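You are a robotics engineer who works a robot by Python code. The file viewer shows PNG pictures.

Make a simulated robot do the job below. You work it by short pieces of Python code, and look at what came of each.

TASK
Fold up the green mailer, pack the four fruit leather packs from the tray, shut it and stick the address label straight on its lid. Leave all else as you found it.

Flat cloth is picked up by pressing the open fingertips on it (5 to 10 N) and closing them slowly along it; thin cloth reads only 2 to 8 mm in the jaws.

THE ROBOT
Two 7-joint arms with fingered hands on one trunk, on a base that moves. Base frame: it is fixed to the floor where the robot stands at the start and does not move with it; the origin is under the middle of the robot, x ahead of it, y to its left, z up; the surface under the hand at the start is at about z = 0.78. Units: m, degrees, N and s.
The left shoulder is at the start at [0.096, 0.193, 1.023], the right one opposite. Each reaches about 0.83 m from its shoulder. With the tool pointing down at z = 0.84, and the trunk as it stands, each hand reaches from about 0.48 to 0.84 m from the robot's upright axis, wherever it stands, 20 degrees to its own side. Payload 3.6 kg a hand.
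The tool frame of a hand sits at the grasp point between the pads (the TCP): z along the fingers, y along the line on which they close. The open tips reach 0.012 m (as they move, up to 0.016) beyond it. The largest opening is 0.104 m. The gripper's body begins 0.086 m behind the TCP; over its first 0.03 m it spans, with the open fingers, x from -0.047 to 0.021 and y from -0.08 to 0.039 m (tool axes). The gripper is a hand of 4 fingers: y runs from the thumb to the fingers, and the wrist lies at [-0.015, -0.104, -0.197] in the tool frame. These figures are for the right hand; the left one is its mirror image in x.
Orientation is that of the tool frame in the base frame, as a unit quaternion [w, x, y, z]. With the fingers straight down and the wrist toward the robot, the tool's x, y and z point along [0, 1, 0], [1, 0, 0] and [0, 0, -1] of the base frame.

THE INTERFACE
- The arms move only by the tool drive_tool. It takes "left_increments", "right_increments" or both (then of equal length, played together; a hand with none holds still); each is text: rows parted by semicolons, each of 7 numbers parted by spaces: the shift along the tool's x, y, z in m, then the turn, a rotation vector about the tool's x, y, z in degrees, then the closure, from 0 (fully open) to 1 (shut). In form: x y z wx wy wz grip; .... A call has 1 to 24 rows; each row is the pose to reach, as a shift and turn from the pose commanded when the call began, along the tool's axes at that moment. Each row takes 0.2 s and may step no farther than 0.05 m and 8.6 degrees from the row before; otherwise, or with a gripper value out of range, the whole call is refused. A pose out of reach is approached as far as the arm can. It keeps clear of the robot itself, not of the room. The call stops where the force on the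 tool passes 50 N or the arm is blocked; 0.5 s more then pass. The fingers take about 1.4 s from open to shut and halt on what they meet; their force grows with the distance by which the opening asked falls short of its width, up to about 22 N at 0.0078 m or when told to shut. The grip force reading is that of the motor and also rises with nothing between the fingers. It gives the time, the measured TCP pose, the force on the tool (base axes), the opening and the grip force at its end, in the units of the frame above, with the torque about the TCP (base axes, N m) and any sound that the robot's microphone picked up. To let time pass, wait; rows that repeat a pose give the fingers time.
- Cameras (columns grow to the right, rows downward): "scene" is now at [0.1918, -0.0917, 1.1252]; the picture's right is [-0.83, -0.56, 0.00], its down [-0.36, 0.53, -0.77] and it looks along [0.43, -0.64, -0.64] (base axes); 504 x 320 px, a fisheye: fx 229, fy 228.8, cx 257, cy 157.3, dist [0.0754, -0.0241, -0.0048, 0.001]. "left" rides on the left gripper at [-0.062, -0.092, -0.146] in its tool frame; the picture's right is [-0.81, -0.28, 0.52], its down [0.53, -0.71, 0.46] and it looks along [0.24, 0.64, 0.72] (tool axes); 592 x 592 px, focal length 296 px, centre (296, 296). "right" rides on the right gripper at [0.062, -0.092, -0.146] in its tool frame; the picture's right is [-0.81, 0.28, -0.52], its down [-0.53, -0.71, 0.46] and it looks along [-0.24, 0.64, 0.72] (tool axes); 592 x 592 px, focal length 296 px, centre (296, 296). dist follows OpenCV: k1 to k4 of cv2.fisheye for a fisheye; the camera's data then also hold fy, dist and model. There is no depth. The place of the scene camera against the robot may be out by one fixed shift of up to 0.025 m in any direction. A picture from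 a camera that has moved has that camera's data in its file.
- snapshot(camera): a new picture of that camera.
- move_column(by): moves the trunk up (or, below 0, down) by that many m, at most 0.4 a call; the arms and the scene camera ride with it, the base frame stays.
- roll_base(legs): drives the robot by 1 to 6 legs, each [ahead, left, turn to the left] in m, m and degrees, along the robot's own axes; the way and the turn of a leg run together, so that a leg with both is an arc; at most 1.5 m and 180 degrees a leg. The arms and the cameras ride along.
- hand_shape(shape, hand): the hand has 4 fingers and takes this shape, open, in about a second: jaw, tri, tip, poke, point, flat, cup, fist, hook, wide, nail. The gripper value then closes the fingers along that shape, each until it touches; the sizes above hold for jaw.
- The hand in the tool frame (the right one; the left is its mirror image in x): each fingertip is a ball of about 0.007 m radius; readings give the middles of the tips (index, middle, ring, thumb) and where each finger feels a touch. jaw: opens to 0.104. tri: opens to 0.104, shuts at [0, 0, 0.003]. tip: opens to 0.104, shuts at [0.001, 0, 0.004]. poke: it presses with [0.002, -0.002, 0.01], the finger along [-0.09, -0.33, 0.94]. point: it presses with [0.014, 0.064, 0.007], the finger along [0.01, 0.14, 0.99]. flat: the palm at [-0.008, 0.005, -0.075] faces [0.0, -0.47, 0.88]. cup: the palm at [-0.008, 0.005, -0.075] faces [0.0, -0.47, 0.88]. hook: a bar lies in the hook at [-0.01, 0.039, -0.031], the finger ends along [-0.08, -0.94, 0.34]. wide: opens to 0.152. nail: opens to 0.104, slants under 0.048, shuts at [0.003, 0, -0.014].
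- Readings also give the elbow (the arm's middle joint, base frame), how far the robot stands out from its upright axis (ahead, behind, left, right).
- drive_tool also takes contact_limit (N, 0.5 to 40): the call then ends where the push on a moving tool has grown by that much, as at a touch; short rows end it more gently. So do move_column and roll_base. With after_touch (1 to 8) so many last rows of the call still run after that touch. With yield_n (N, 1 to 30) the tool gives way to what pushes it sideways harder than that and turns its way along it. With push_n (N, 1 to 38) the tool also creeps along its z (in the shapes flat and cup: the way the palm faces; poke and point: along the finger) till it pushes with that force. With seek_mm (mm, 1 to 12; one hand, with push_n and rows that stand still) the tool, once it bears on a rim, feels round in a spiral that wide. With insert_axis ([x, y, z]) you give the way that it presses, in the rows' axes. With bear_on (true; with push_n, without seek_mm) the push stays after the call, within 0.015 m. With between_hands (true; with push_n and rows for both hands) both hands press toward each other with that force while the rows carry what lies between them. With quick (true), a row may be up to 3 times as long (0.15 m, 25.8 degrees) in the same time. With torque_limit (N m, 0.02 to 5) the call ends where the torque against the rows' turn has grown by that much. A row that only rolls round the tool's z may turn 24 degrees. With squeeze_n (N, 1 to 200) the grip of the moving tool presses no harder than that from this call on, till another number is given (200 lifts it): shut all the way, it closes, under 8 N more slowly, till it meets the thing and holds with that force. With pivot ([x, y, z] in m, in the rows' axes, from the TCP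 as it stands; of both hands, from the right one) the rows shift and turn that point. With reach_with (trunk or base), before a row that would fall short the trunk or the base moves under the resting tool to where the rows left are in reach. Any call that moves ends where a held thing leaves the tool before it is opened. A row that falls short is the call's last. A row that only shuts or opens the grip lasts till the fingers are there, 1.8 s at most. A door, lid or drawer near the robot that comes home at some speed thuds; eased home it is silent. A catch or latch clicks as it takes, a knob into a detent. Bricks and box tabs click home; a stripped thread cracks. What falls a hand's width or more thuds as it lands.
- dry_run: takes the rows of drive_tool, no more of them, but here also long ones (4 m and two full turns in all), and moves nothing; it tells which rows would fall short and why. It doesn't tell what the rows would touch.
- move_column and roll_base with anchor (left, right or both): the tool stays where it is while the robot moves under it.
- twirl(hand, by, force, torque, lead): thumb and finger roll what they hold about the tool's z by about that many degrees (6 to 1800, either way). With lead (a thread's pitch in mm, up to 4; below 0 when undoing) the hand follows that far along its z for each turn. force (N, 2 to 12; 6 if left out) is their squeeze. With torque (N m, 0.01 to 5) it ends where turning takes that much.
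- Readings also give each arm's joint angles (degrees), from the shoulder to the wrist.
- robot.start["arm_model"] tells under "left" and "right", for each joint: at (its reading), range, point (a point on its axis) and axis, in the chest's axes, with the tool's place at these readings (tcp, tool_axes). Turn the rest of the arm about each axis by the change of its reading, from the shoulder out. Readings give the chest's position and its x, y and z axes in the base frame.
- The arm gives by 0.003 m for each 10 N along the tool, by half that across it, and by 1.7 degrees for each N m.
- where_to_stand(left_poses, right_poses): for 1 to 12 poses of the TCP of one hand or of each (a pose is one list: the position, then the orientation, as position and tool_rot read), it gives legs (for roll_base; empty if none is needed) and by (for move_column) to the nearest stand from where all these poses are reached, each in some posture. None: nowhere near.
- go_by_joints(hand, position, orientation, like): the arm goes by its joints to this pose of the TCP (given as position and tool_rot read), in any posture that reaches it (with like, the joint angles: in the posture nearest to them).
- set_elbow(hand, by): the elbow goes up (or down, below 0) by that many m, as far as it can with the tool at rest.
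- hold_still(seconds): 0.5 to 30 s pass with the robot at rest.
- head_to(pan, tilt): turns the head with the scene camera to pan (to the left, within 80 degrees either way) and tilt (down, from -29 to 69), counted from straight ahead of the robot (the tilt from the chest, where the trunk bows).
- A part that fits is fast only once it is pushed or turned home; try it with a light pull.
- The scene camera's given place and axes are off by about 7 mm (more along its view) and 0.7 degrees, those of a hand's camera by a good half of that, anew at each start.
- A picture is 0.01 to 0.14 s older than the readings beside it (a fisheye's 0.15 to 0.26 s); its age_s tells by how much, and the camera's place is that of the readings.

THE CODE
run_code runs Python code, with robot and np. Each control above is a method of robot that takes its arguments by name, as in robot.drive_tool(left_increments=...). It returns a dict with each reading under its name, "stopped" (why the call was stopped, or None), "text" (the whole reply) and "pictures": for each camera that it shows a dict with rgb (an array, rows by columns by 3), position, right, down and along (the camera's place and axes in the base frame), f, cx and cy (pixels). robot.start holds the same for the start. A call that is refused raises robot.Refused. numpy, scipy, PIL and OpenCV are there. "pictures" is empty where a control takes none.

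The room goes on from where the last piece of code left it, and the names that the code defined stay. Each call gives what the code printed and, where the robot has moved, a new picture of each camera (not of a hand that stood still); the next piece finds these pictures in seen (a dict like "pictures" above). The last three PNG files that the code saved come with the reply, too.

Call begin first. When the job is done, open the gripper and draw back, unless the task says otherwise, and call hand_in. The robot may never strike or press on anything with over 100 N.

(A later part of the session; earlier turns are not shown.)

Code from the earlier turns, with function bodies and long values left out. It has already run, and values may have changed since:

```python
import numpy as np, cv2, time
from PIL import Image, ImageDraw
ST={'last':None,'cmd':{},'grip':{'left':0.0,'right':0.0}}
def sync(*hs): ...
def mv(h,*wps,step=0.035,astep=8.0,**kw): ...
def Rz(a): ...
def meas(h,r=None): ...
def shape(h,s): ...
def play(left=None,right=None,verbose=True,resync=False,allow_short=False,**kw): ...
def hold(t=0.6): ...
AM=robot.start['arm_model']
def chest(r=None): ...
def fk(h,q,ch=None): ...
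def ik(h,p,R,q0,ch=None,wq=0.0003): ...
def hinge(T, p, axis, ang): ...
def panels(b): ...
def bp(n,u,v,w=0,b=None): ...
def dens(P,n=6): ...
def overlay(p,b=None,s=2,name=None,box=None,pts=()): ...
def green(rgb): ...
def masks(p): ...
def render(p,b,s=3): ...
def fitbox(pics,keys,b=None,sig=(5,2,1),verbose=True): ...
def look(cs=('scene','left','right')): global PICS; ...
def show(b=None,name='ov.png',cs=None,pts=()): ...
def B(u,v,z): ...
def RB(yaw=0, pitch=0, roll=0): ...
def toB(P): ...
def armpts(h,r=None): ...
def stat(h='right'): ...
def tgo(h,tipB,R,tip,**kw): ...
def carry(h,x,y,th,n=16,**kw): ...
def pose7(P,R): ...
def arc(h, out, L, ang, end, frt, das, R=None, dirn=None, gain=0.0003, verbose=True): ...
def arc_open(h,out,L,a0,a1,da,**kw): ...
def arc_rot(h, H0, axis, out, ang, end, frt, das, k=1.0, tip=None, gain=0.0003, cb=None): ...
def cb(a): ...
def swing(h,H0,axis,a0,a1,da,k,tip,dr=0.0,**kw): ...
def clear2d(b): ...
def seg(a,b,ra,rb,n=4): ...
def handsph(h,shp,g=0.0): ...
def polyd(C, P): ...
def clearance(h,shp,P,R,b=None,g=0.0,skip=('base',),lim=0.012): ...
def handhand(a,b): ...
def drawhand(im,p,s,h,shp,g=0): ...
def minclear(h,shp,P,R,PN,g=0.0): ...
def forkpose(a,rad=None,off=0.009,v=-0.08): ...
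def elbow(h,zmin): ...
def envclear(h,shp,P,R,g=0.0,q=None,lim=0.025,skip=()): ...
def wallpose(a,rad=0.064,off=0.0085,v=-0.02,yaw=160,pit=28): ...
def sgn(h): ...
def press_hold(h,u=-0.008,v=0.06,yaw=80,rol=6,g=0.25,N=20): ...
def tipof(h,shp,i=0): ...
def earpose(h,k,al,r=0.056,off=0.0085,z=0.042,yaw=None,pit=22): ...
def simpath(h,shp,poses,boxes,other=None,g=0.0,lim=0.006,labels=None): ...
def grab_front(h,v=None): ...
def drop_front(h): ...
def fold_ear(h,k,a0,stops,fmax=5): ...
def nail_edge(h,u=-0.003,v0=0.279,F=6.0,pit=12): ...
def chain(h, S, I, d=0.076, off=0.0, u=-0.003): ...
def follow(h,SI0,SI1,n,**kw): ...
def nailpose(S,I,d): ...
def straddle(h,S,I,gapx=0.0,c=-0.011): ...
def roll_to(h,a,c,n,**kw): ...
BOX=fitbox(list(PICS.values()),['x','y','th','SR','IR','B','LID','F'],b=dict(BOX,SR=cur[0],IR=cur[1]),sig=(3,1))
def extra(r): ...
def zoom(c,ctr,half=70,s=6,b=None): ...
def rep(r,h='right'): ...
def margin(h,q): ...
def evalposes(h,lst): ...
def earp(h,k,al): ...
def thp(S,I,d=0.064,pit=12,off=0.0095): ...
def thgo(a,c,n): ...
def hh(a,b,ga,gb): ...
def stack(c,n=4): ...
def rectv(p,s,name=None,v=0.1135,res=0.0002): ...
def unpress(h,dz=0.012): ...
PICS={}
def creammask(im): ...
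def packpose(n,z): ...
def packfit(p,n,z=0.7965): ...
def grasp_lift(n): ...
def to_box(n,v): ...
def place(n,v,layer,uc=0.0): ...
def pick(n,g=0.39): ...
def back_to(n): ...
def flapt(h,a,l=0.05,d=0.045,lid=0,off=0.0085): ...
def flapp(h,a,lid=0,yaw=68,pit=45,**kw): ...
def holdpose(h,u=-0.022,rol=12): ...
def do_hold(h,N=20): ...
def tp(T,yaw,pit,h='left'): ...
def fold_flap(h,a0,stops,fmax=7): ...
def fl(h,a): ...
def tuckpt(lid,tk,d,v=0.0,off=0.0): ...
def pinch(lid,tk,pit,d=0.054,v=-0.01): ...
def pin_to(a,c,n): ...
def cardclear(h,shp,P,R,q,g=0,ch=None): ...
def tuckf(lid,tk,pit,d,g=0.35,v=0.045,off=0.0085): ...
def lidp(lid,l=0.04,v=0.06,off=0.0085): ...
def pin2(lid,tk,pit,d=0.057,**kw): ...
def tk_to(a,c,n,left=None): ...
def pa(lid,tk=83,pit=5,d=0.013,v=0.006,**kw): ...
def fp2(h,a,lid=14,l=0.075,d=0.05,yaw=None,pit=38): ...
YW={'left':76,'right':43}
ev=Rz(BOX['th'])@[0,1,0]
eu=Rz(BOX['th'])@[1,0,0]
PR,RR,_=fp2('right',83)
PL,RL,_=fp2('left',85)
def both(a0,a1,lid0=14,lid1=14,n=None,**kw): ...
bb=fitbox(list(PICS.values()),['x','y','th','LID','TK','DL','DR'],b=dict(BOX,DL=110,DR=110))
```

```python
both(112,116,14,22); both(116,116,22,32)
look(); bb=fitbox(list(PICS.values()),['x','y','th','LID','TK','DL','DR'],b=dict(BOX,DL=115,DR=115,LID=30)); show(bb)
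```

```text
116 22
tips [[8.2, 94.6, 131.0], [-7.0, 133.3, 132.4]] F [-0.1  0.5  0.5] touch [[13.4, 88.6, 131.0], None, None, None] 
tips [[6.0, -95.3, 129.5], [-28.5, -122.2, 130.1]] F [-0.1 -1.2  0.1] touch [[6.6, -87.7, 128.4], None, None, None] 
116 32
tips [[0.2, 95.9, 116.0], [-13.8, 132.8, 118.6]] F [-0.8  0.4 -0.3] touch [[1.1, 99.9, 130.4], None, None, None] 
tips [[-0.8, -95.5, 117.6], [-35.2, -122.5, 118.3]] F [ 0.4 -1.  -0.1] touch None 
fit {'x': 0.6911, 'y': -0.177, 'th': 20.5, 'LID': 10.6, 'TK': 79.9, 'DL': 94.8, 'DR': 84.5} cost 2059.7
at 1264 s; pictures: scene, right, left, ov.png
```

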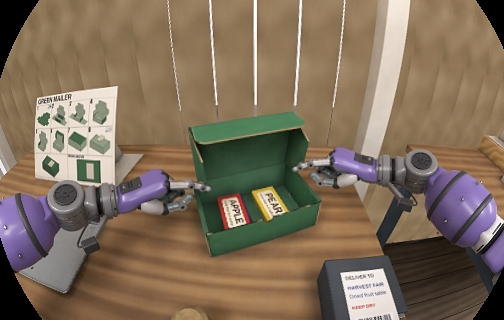

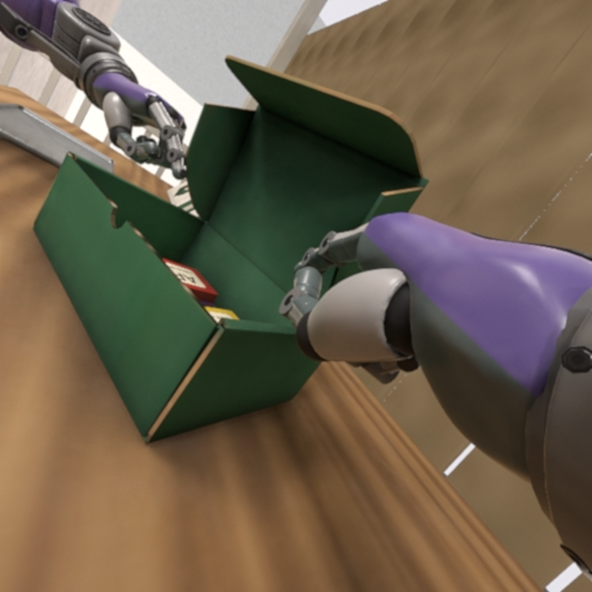

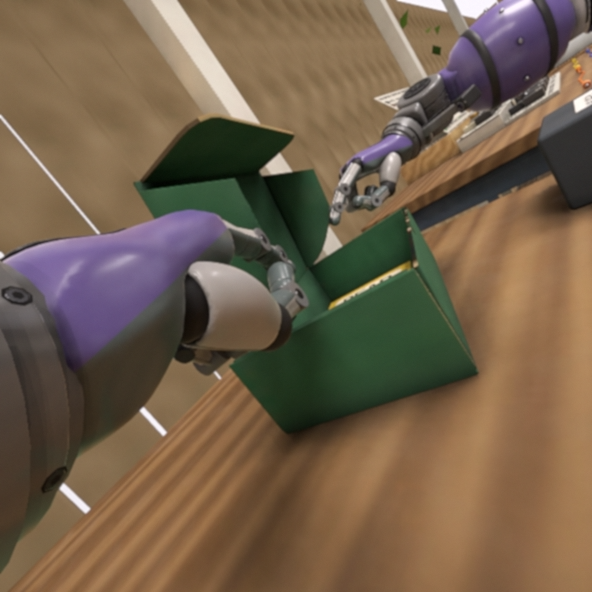

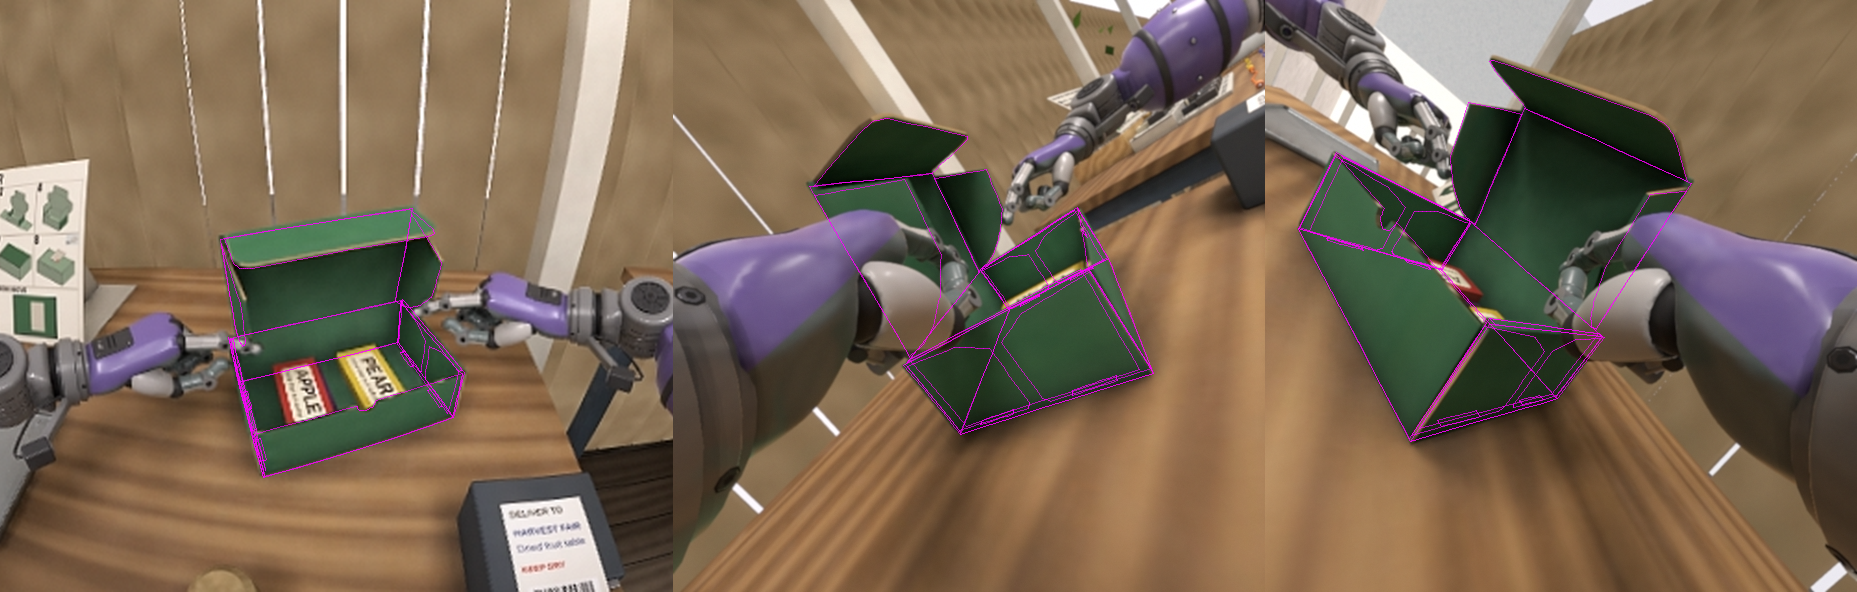

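```python
sync('left'); sync('right')
PL,RL=ST['cmd']['left']; PR,RR=ST['cmd']['right']
def two(Ls,Rs,step=0.012):
    # straight segments for both hands with the same number of rows
    curL=ST['cmd']['left'][0]; curR=ST['cmd']['right'][0]; rl=[]; rr=[]
    for (pl,Rl,gl),(pr,Rr,gr) in zip(Ls,Rs):
        n=int(max(np.linalg.norm(pl-curL),np.linalg.norm(pr-curR))/step)+1
        for t in np.linspace(0,1,n+1)[1:]:
            rl.append((curL+(pl-curL)*t,Rl,gl)); rr.append((curR+(pr-curR)*t,Rr,gr))
        curL,curR=pl,pr
    return play(left=rl,right=rr,verbose=False)
two([(PL-0.008*eu,RL,0),(PL-0.008*eu+0.045*ev,RL,0)],[(PR-0.008*eu,RR,0),(PR-0.008*eu-0.045*ev,RR,0)])
stat('left'); stat('right')
look(); bb=fitbox(list(PICS.values()),['x','y','th','LID','TK','DL','DR'],b=dict(BOX,DL=85,DR=85,LID=12)); show(bb)
```

```text
tips [[-6.9, 139.9, 116.2], [-21.3, 178.8, 117.4]] F [ 1.1  0.4 -1. ] touch None 
tips [[-9.7, -139.3, 116.2], [-44.0, -166.4, 116.7]] F [-0.8 -0.2  0.2] touch None 
fit {'x': 0.6904, 'y': -0.1767, 'th': 20.5, 'LID': 10.7, 'TK': 80.1, 'DL': 88.5, 'DR': 84.2} cost 1276.4
at 1266 s; pictures: scene, right, left, ov.png
```

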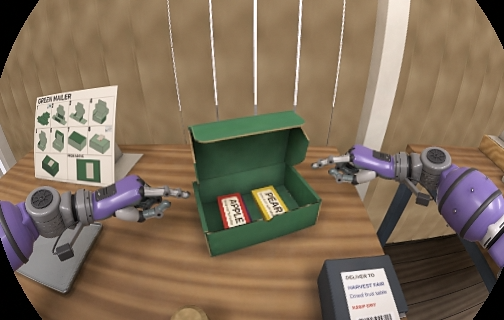

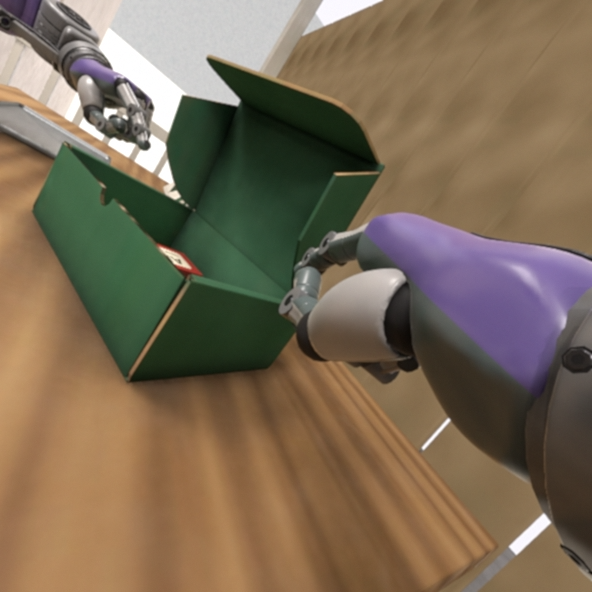

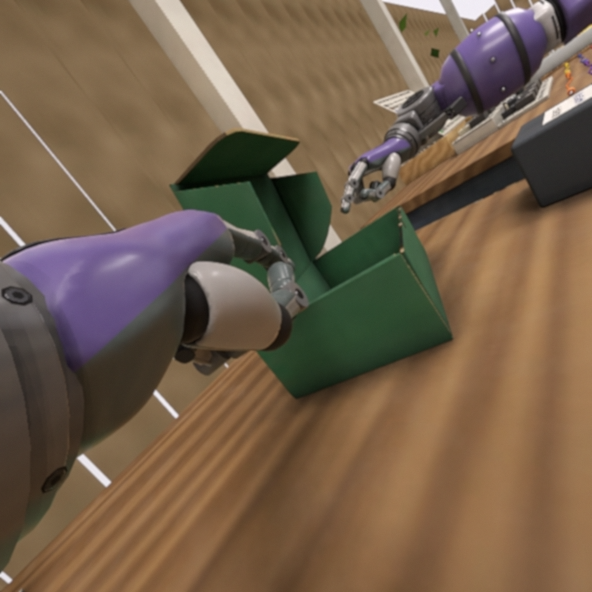

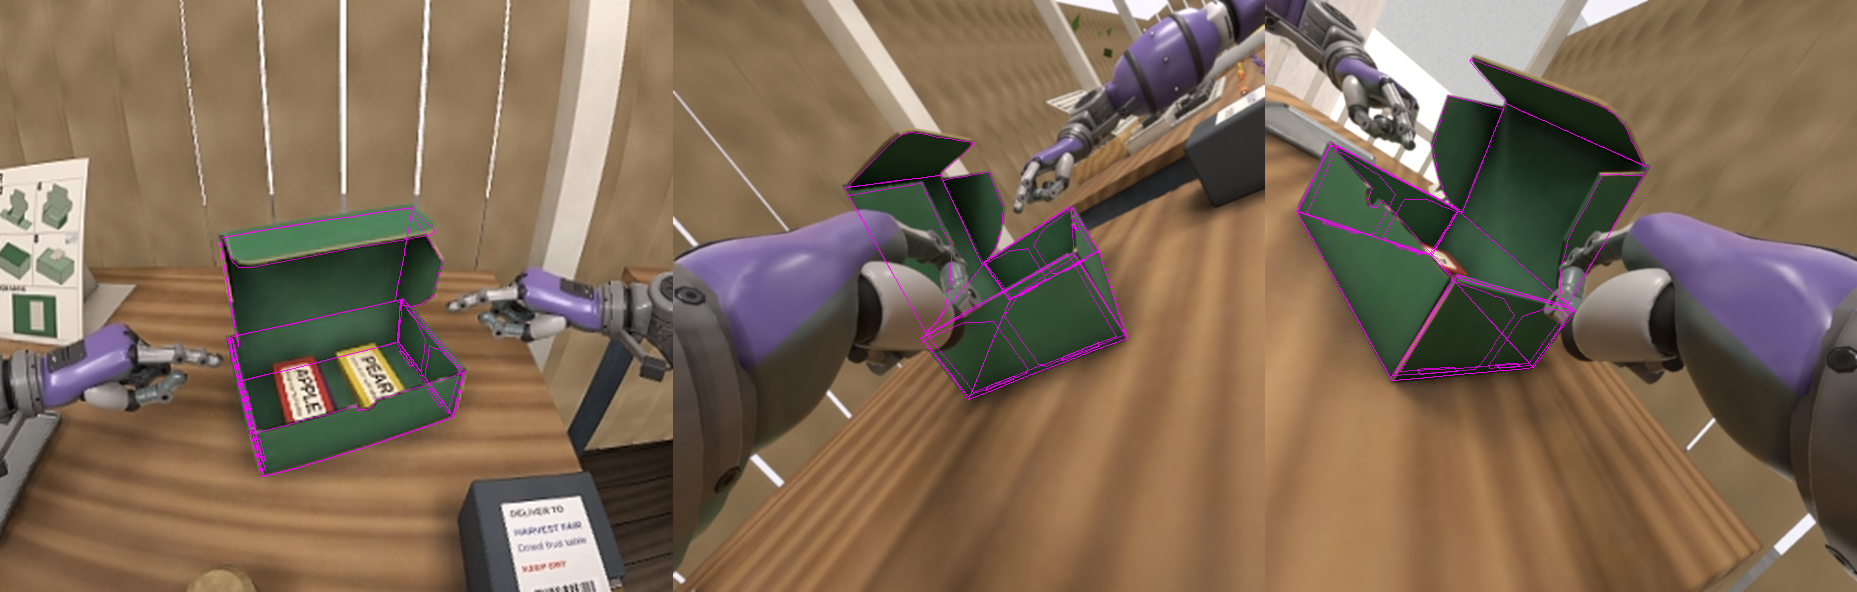

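```python
BOX.update(x=0.6904,y=-0.1766,th=20.5,LID=10.7)
def both2(aL,aR,lid=10,**kw):
    n=int(max(abs(aL[1]-aL[0]),abs(aR[1]-aR[0]))/5)+1
    r=play(left=[fp2('left',a,lid,**kw) for a in np.linspace(*aL,n+1)[1:]],right=[fp2('right',a,lid,**kw) for a in np.linspace(*aR,n+1)[1:]],verbose=False)
    print(aL,aR); stat('left'); stat('right'); return r
PL,RL,_=fp2('left',70,10); PR,RR,_=fp2('right',70,10)
two([(PL+0.005*ev,RL,0)],[(PR-0.005*ev,RR,0)])
both2((70,100),(70,100)); both2((100,120),(100,125))
look(); bb=fitbox(list(PICS.values()),['x','y','th','LID','TK','DL','DR'],b=dict(BOX,DL=120,DR=123,LID=10)); show(bb)
both2((120,90),(125,90)); both2((90,65),(90,65))
look(); bb=fitbox(list(PICS.values()),['x','y','th','LID','TK','DL','DR'],b=dict(BOX,DL=90,DR=90,LID=10)); show(bb,'ov2.png')
```

```text
(70, 100) (70, 100)
tips [[15.2, 109.3, 143.9], [1.4, 146.8, 146.4]] F [ 0.5  1.6 -0.3] touch [[20.4, 103.5, 142.8], None, None, None] 
tips [[15.5, -108.1, 142.0], [-17.4, -135.0, 144.5]] F [-0.2  0.1  0.2] touch [[19.0, -100.8, 142.6], None, None, None] 
(100, 120) (100, 125)
tips [[19.3, 91.0, 145.6], [5.0, 129.8, 145.3]] F [-1.4  2.1  0.6] touch [[24.2, 83.5, 144.4], None, None, None] 
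tips [[20.6, -88.6, 143.7], [-12.1, -114.0, 146.6]] F [-0.1 -1.3 -0.3] touch [[23.5, -78.6, 142.1], None, None, None] 
fit {'x': 0.6901, 'y': -0.1766, 'th': 20.6, 'LID': 9.8, 'TK': 79.8, 'DL': 122.1, 'DR': 125.1} cost 2759.3
(120, 90) (125, 90)
tips [[16.4, 114.8, 143.4], [2.4, 154.1, 145.2]] F [-0.5 -0.6  0.4] touch None 
tips [[18.0, -116.9, 141.9], [-16.1, -142.2, 143.8]] F [-0.1 -0.4 -0.3] touch [[19.8, -108.2, 141.4], None, None, None] 
(90, 65) (90, 65)
tips [[24.0, 139.0, 146.5], [10.1, 176.7, 146.7]] F [-0.2 -0.6 -0.9] touch None 
tips [[27.0, -138.3, 144.4], [-7.1, -163.6, 146.3]] F [-0.1  1.   0.4] touch None 
fit {'x': 0.6906, 'y': -0.1771, 'th': 20.7, 'LID': 9.9, 'TK': 80.4, 'DL': 87.3, 'DR': 88.9} cost 1647.8
at 1274 s; pictures: scene, right, left, ov.png, ov2.png
```

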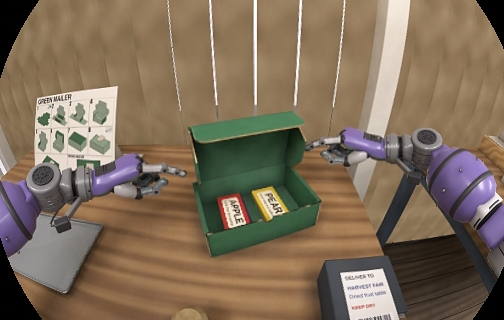

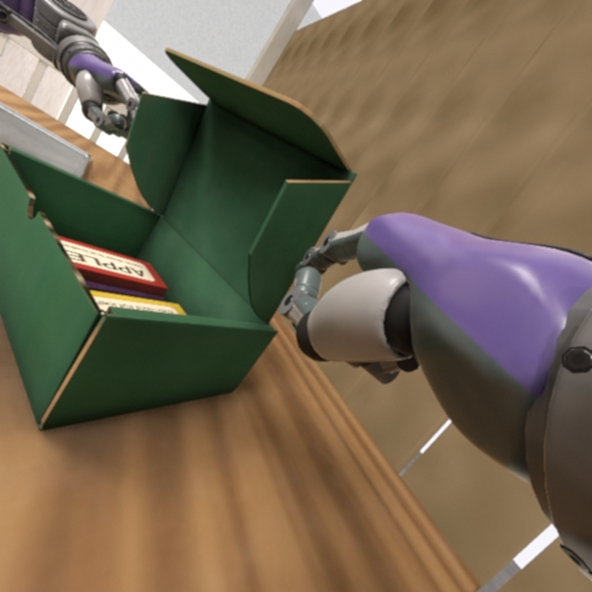

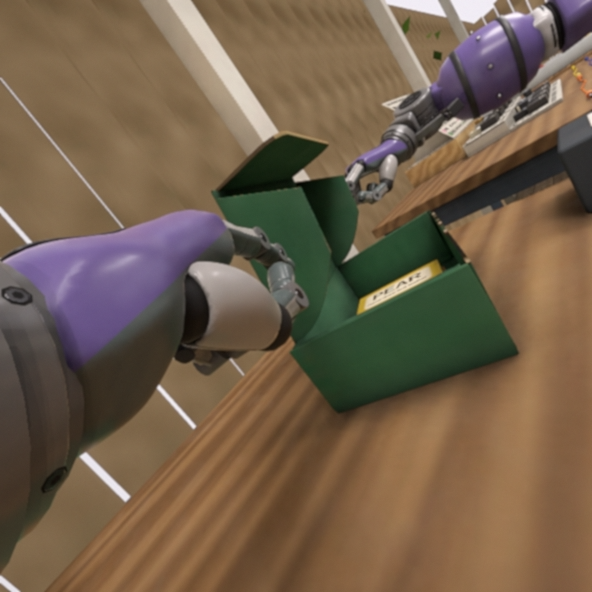

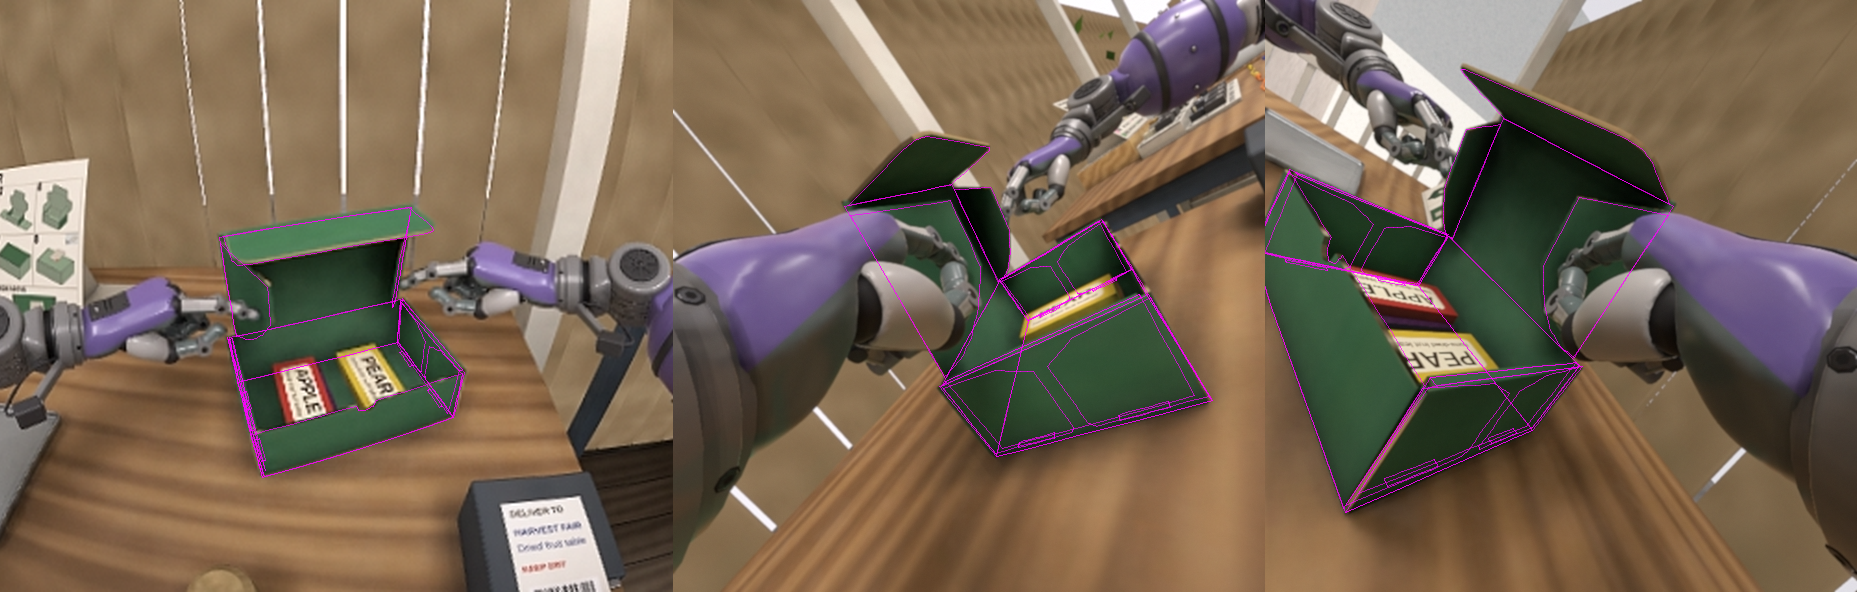

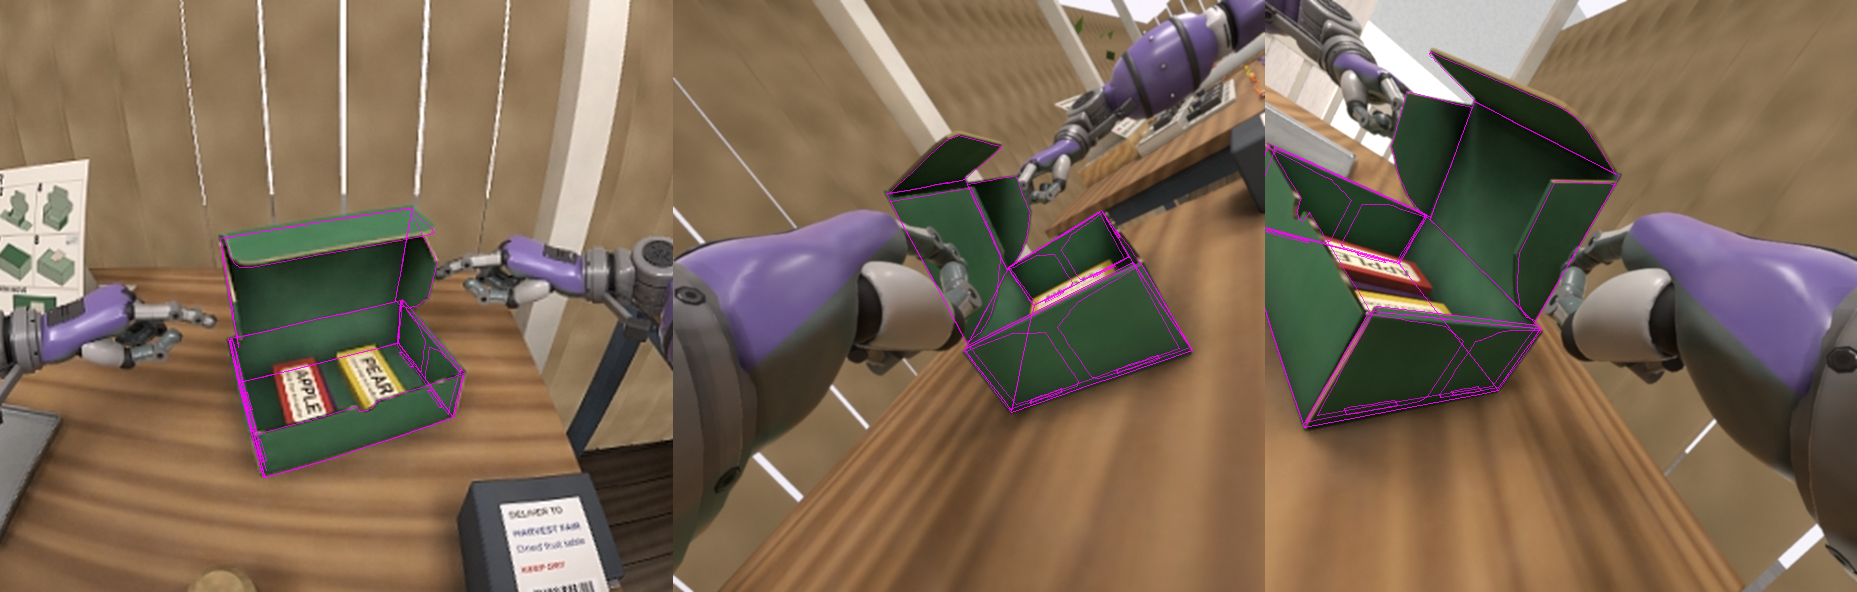

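```python
both2((65,105),(65,105)); both2((105,125),(105,129))
both2((125,90),(129,90)); both2((90,65),(90,65))
look(); bb=fitbox(list(PICS.values()),['x','y','th','LID','TK','DL','DR'],b=dict(BOX,DL=90,DR=90,LID=10)); show(bb,'ov2.png')
```

```text
(65, 105) (65, 105)
tips [[17.7, 103.1, 143.3], [3.4, 141.2, 145.9]] F [-0.5  0.2 -0.6] touch [[23.5, 94.9, 143.2], None, None, None] 
tips [[16.8, -105.4, 142.0], [-16.9, -130.7, 144.5]] F [ 0.3 -1.3 -0.3] touch [[20.2, -96.4, 141.2], None, None, None] 
(105, 125) (105, 129)
tips [[19.5, 88.5, 143.0], [5.4, 126.2, 147.2]] F [-0.3  2.5 -0.8] touch [[23.8, 82.0, 142.7], None, None, None] 
tips [[23.1, -83.7, 142.8], [-10.2, -110.6, 145.5]] F [-0.6 -0.9  0.2] touch [[26.7, -76.5, 142.3], None, None, None] 
(125, 90) (129, 90)
tips [[17.1, 117.9, 142.9], [3.1, 156.0, 144.8]] F [ 0.5 -0.2  0.2] touch None 
tips [[18.3, -115.7, 143.3], [-15.7, -142.6, 145.1]] F [ 0.5  0.3 -0.4] touch None 
(90, 65) (90, 65)
tips [[25.0, 138.3, 144.9], [10.9, 176.4, 146.9]] F [0.2 0.5 0.2] touch None 
tips [[26.2, -137.2, 144.7], [-7.7, -164.1, 146.5]] F [ 0.9 -0.4  0.1] touch None 
fit {'x': 0.6912, 'y': -0.1767, 'th': 20.5, 'LID': 9.7, 'TK': 80.2, 'DL': 88.9, 'DR': 92.6} cost 1613.9
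at 1282 s; pictures: scene, left, ov2.png
```

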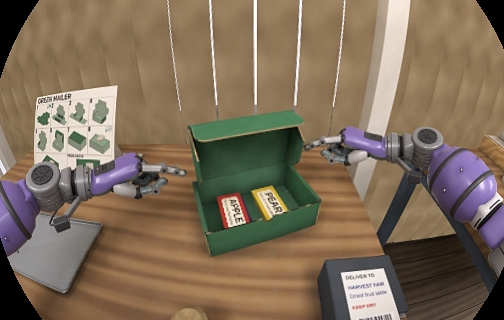

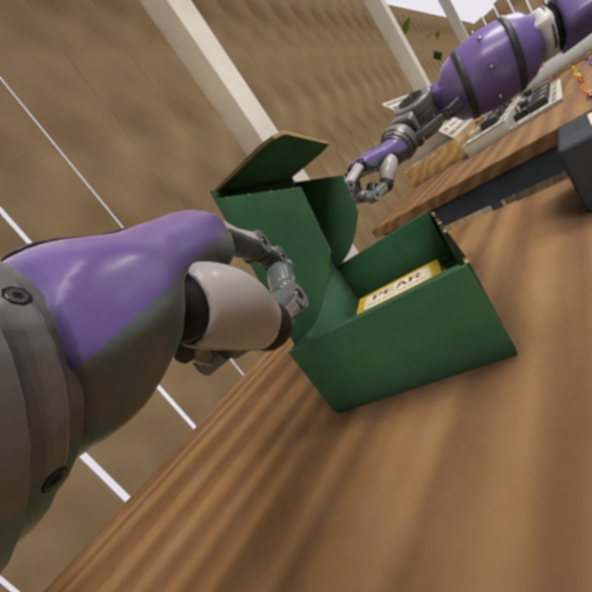

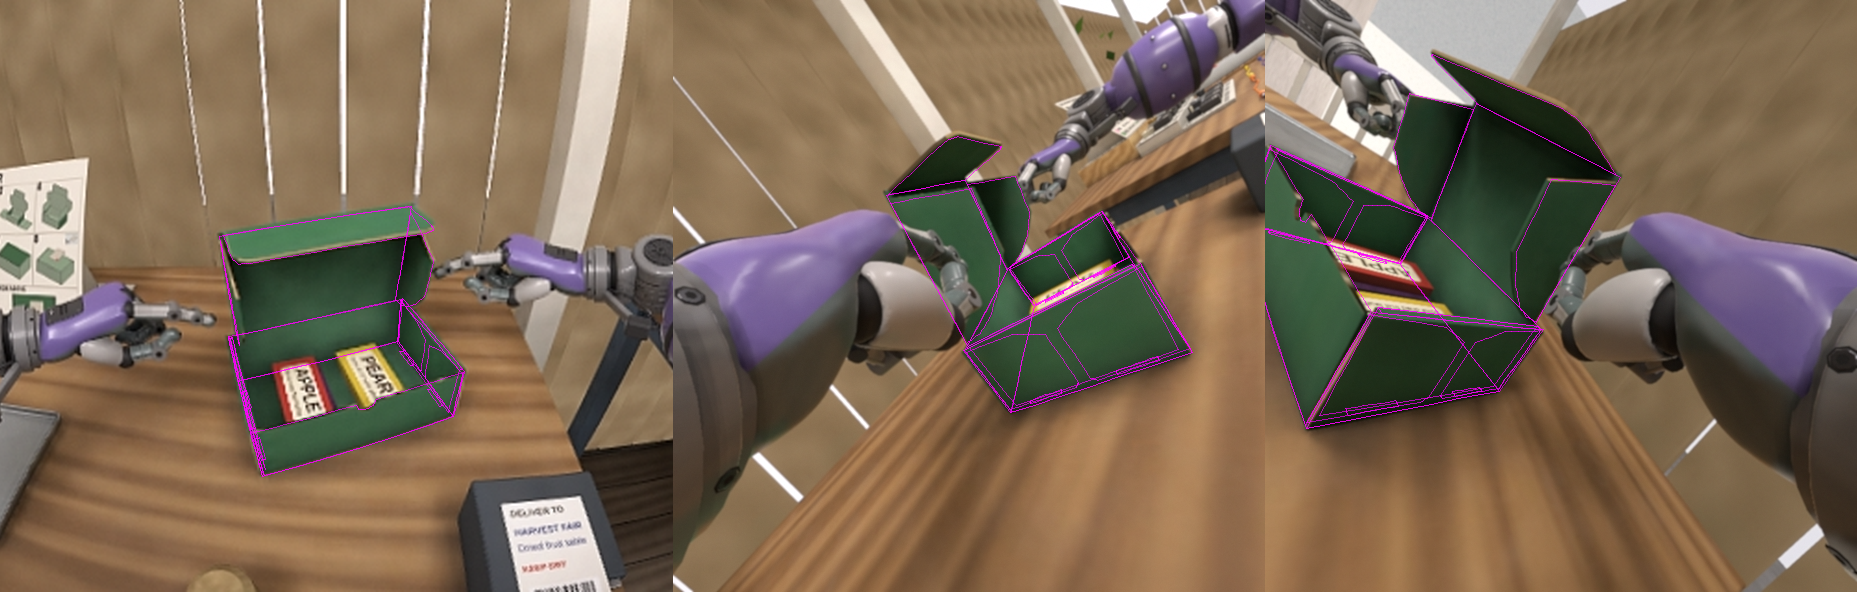

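```python
BOX.update(x=0.6907,y=-0.1766,th=20.5,LID=10,TK=81,DL=90,DR=92)
sync('right'); P,R=ST['cmd']['right']
mv('right',(P-0.03*ev,R,0),(P-0.04*ev+[0,0,0.12],R,0),(B(-0.05,-0.15,0.29),RB(15,10),0),verbose=False)
shape('right','jaw')
P,R,g=tuckf(10,81,5,0.013,g=0.3,v=0.006)
mv('right',(P+[0,0,0.05],R,g),(P+[0,0,0.01],R,g),verbose=False); stat('right')
for a in (11,15,19,23,26,29):
    F=pa(a,tk=82)
    if np.linalg.norm(F)>6.5: break
look(); bb=fitbox(list(PICS.values()),['x','y','th','LID','TK'],b=dict(BOX,LID=a)); show(bb)
```

```text
tips [[37.6, 12.4, 245.2], [-49.2, 7.4, 238.0]] F [ 0.1  1.3 -0.2] touch None 
11 Fbox [-0.9 -0.4  2.8] gap 0.0724 gf 0.0 {} tips [[34.9, 13.1, 236.5], [-51.9, 8.1, 228.9]] F [-0.9 -0.4  2.8] touch [None, [35.6, -2.0, 229.4], None, None] 
15 Fbox [-1.9  0.5  3.8] gap 0.0728 gf 0.1 {} tips [[23.7, 12.2, 232.2], [-63.0, 7.1, 224.4]] F [-1.9  0.5  3.8] touch [None, [24.4, -1.4, 223.8], None, None] 
19 Fbox [-0.3  1.3  4.4] gap 0.0733 gf 0.0 {} tips [[13.9, 11.7, 229.9], [-72.8, 6.6, 221.9]] F [-0.3  1.3  4.4] touch [None, [17.0, -1.9, 221.2], None, None] 
23 Fbox [-0.   0.1  3.5] gap 0.0732 gf 0.0 {} tips [[3.3, 11.7, 224.5], [-83.4, 6.9, 216.7]] F [-0.   0.1  3.5] touch [[8.4, 15.9, 217.9], [5.1, -2.2, 216.4], None, None] 
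26 Fbox [ 0.3 -0.2  3.7] gap 0.0729 gf 0.1 {} tips [[-0.6, 12.3, 218.7], [-88.9, 7.0, 211.7]] F [ 0.3 -0.2  3.7] touch [[3.5, 15.8, 211.7], None, None, None] 
29 Fbox [ 0.4 -0.2  3.1] gap 0.0729 gf 0.1 {} tips [[-8.5, 13.3, 215.7], [-94.9, 7.2, 208.6]] F [ 0.4 -0.2  3.1] touch [[-3.6, 16.5, 207.8], None, None, None] 
fit {'x': 0.6905, 'y': -0.1759, 'th': 20.2, 'LID': 28.5, 'TK': 86.8} cost 2353.8
at 1294 s; pictures: scene, right, ov.png
```

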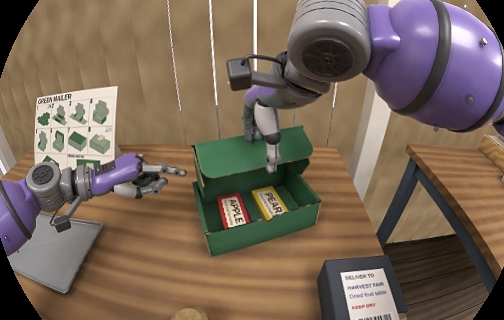

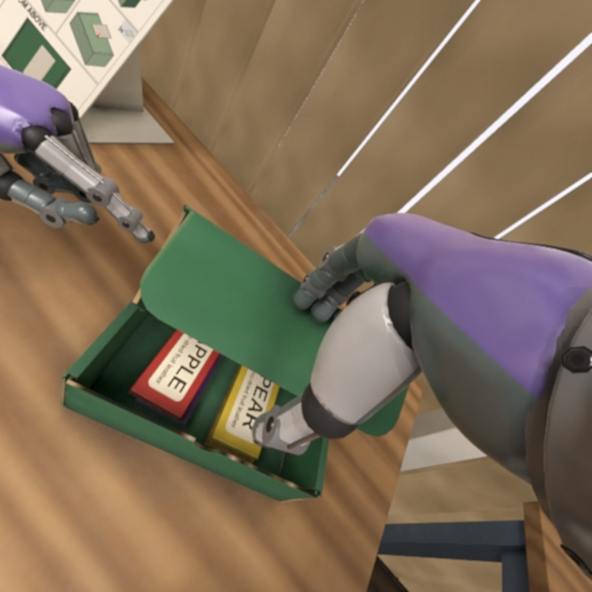

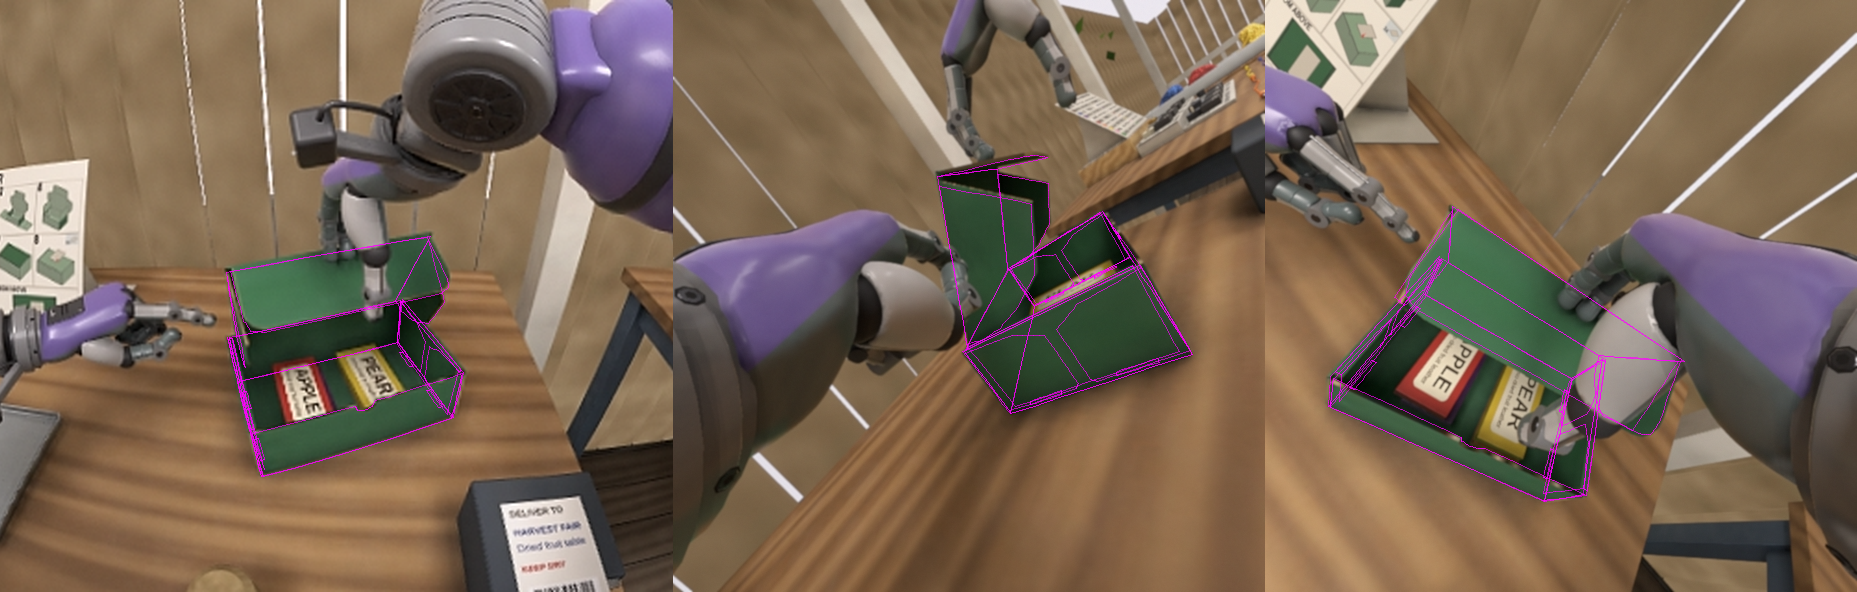

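```python
for a in (32,35,38):
    F=pa(a,tk=83)
    if np.linalg.norm(F)>6.5: break
look(); bb=fitbox(list(PICS.values()),['x','y','th','LID','TK'],b=dict(BOX,LID=a,TK=87)); show(bb)
Image.fromarray(np.hstack([zoom('scene',B(0.03,-0.11,0.09),50,6),zoom('scene',B(0.03,0.11,0.09),50,6),zoom('left',B(0.03,0.11,0.09),100,3)])).save('z.png')
```

```text
32 Fbox [-0.7  0.5  3.6] gap 0.072 gf 0.0 {} tips [[-17.3, 13.4, 210.1], [-103.7, 7.3, 202.9]] F [-0.7  0.5  3.6] touch [[-13.4, 16.1, 203.4], None, None, None] 
35 Fbox [-1.2 -0.7  3.8] gap 0.0724 gf 0.1 {} tips [[-24.7, 13.5, 204.4], [-111.1, 7.3, 197.1]] F [-1.2 -0.7  3.8] touch [[-20.3, 17.1, 197.4], None, None, None] 
38 Fbox [-1.4  0.5  3.8] gap 0.0725 gf 0.0 {} tips [[-31.6, 12.9, 199.6], [-118.0, 6.8, 192.5]] F [-1.4  0.5  3.8] touch [[-26.1, 15.8, 193.8], None, None, None] 
fit {'x': 0.6904, 'y': -0.1753, 'th': 20.4, 'LID': 36.6, 'TK': 84.1} cost 1733.4
at 1296 s; pictures: scene, right, ov.png, z.png
```

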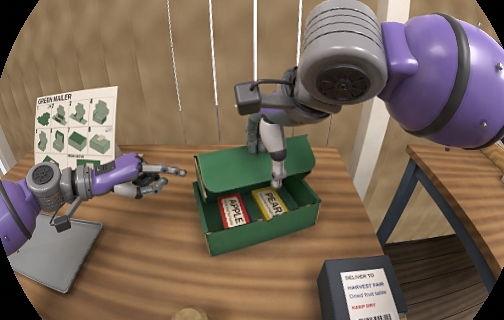

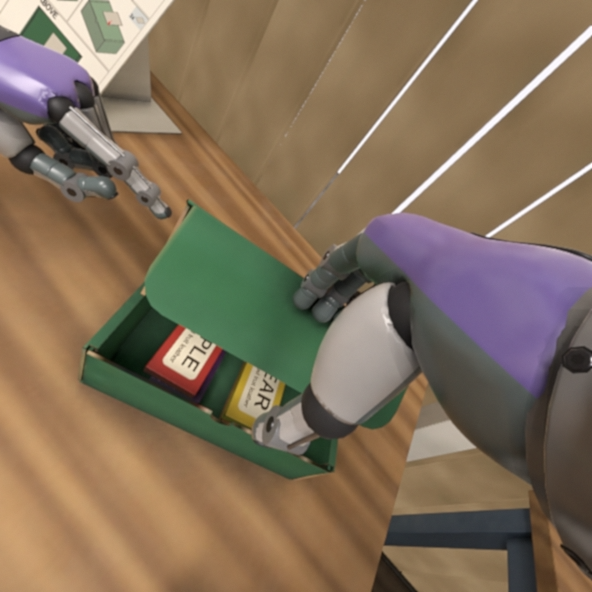

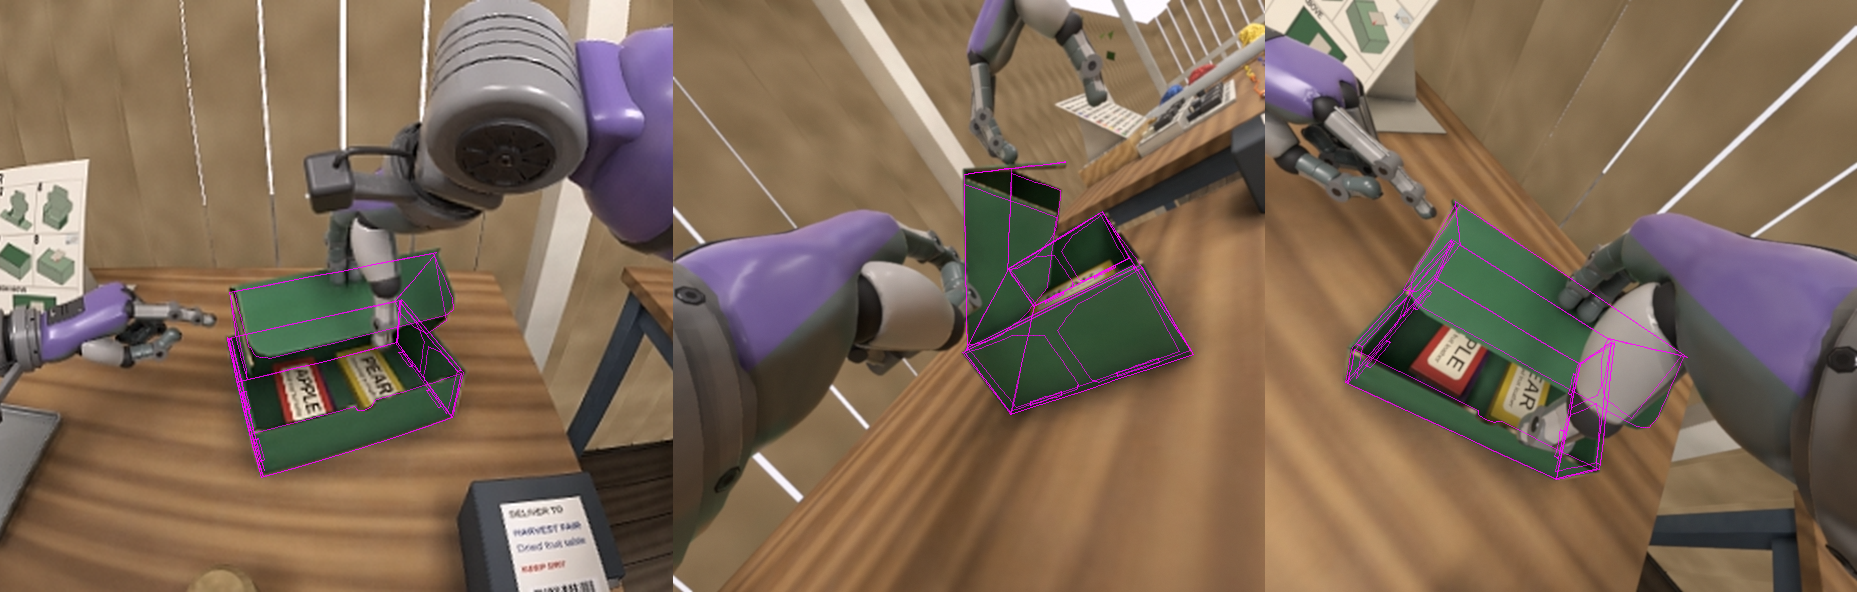

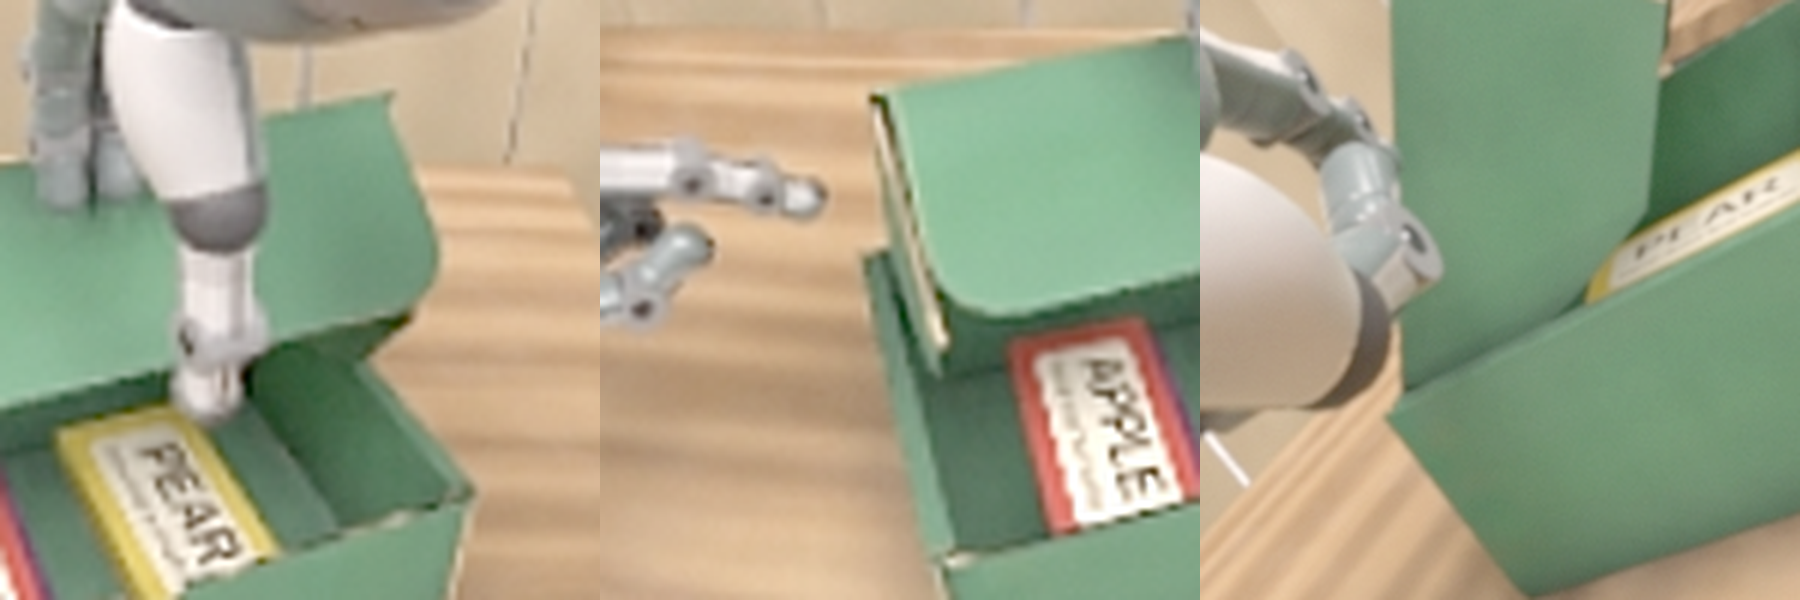

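```python
BOX.update(x=0.6905,y=-0.176,th=20.4,LID=36.6,TK=84)
Pr,Rr=meas('right')
for lid in (37,50,63,75,90):
    P,R,_=lidp(lid,l=0.075,v=0.055)
    print(lid,hh(('left','point',P,R),('right','jaw',*tuckf(min(lid,70),84 if lid<55 else 104,5,0.013 if lid<55 else 0.045,g=0.3,v=0.006)[:2]),0,0.3),cardclear('left','point',P,R) if True else '')
simpath('left','point',[lidp(l_,l=0.075,v=0.055)[:2] for l_ in (37,50,63,75,90)],[dict(BOX,LID=l_) for l_ in (37,50,63,75,90)])
```

```text
Traceback (most recent call last):
  File "code205", line 6, in <module>
    print(lid,hh(('left','point',P,R),('right','jaw',*tuckf(min(lid,70),84 if lid<55 else 104,5,0.013 if lid<55 else 0.045,g=0.3,v=0.006)[:2]),0,0.3),cardclear('left','point',P,R) if True else '')
                                                                                                                                                      ~~~~~~~~~^^^^^^^^^^^^^^^^^^^^
TypeError: cardclear() missing 1 required positional argument: 'q'
at 1296 s; pictures: none, as the robot has not moved
```

```python
q=ST['last']['left_joint angles']
for lid in (37,50,63,75,90):
    P,R,_=lidp(lid,l=0.075,v=0.055)
    q,_,_=ik('left',P,R,q)
    try: cc=cardclear('left','point',P,R,q)
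    except Exception as e: cc=e
    print(lid,hh(('left','point',P,R),('right','jaw',*tuckf(min(lid,70),84 if lid<55 else 104,5,0.013 if lid<55 else 0.045,g=0.3,v=0.006)[:2]),0,0.3),cc)
simpath('left','point',[lidp(l_,l=0.075,v=0.055)[:2] for l_ in (37,50,63,75,90)],[dict(BOX,LID=l_) for l_ in (37,50,63,75,90)])
```

```text
37 0.08 0.221
50 0.083 0.247
63 0.083 0.27
75 0.078 0.28
90 0.076 0.277
0 [106, 50, -70, 82, 120, -50, -50] 0.0 {'LID': (1, [-14, 61, 0]), 'DL': (3, [-16, 17, -30])} {} 
1 [107, 54, -73, 91, 112, -44, -39] 0.0 {'LID': (1, [-14, 61, 0]), 'DL': (5, [-16, 17, -30])} {} 
2 [109, 56, -77, 97, 103, -41, -26] 0.0 {'LID': (1, [-14, 61, 0])} {} 
3 [109, 56, -79, 101, 97, -40, -19] 0.0 {'LID': (1, [-14, 61, 0])} {} 
4 [107, 57, -80, 101, 95, -37, -19] 0.0 {'LID': (1, [-14, 61, 0])} {}
at 1296 s; pictures: none, as the robot has not moved
```

```python
LL,LV=0.075,0.06
P,R,_=lidp(36.6,l=LL,v=LV)
nrm=np.cos(np.radians(37))*eu+np.sin(np.radians(37))*np.array([0,0,1.])
mv('left',(P+0.025*nrm+0.09*ev,R,0),(P+0.025*nrm,R,0),verbose=False)
mv('left',(P+0.001*nrm,R,0),step=0.006,verbose=False); stat('left'); stat('right')
def duo(lids,tk=83,d=0.013,pit=5,dl=-1.3,v=0.006):
    r=play(left=[lidp(a+dl,l=LL,v=LV) for a in lids],right=[tuckf(a,tk,pit,d,g=0.3,v=v) for a in lids],verbose=False)
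    print(lids[-1],end=' '); rep(r); print('     L',end=' '); stat('left')
duo([39.5,41]); duo([42.5,44]); duo([45.5,47]); duo([48.5,50])
look(); bb=fitbox(list(PICS.values()),['x','y','th','LID','TK'],b=dict(BOX,LID=48,TK=85)); show(bb)
```

```text
tips [[40.7, 59.8, 144.6], [33.0, 97.2, 157.1]] F [ 0.3 -0.2  0. ] touch [None, None, None, [27.0, 110.3, 148.0]] 
tips [[-31.8, 12.0, 199.4], [-118.2, 5.7, 192.2]] F [-2.   0.   3.8] touch [[-26.6, 15.4, 192.7], None, None, None] 
41 gap 0.0728 gf 0.0 {} tips [[-37.4, 13.1, 193.7], [-123.8, 6.8, 186.4]] F [-2.4 -0.8  3.7] touch [[-33.7, 16.5, 186.6], None, None, None] 
     L tips [[37.8, 59.7, 141.3], [32.0, 97.9, 154.5]] F [-0.   0.5 -0.6] touch None 
44 gap 0.0723 gf 0.0 {} tips [[-42.0, 12.0, 186.4], [-128.9, 7.7, 179.5]] F [-3.1 -1.6  3.9] touch [[-38.4, 16.1, 179.7], None, None, None] 
     L tips [[33.8, 59.6, 140.0], [26.5, 96.9, 152.8]] F [ 0.5 -0.2 -0.3] touch None 
47 gap 0.0736 gf 0.0 {} tips [[-47.5, 10.1, 180.7], [-135.0, 5.3, 173.2]] F [-1.9 -1.6  3.5] touch [[-44.2, 13.8, 172.5], None, None, None] 
     L tips [[30.3, 59.3, 137.8], [22.3, 96.4, 151.0]] F [0.1 0.5 0.4] touch None 
50 gap 0.0716 gf 0.0 {} tips [[-53.1, 12.5, 174.0], [-140.6, 6.7, 166.8]] F [-2.5  0.1  3.6] touch [[-49.4, 14.7, 167.4], None, None, None] 
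     L tips [[28.8, 59.6, 135.3], [20.3, 96.3, 149.1]] F [0.2 0.1 0.1] touch None 
fit {'x': 0.6917, 'y': -0.1746, 'th': 20.2, 'LID': 48.4, 'TK': 86.9} cost 1555.4
at 1302 s; pictures: scene, right, left, ov.png
```

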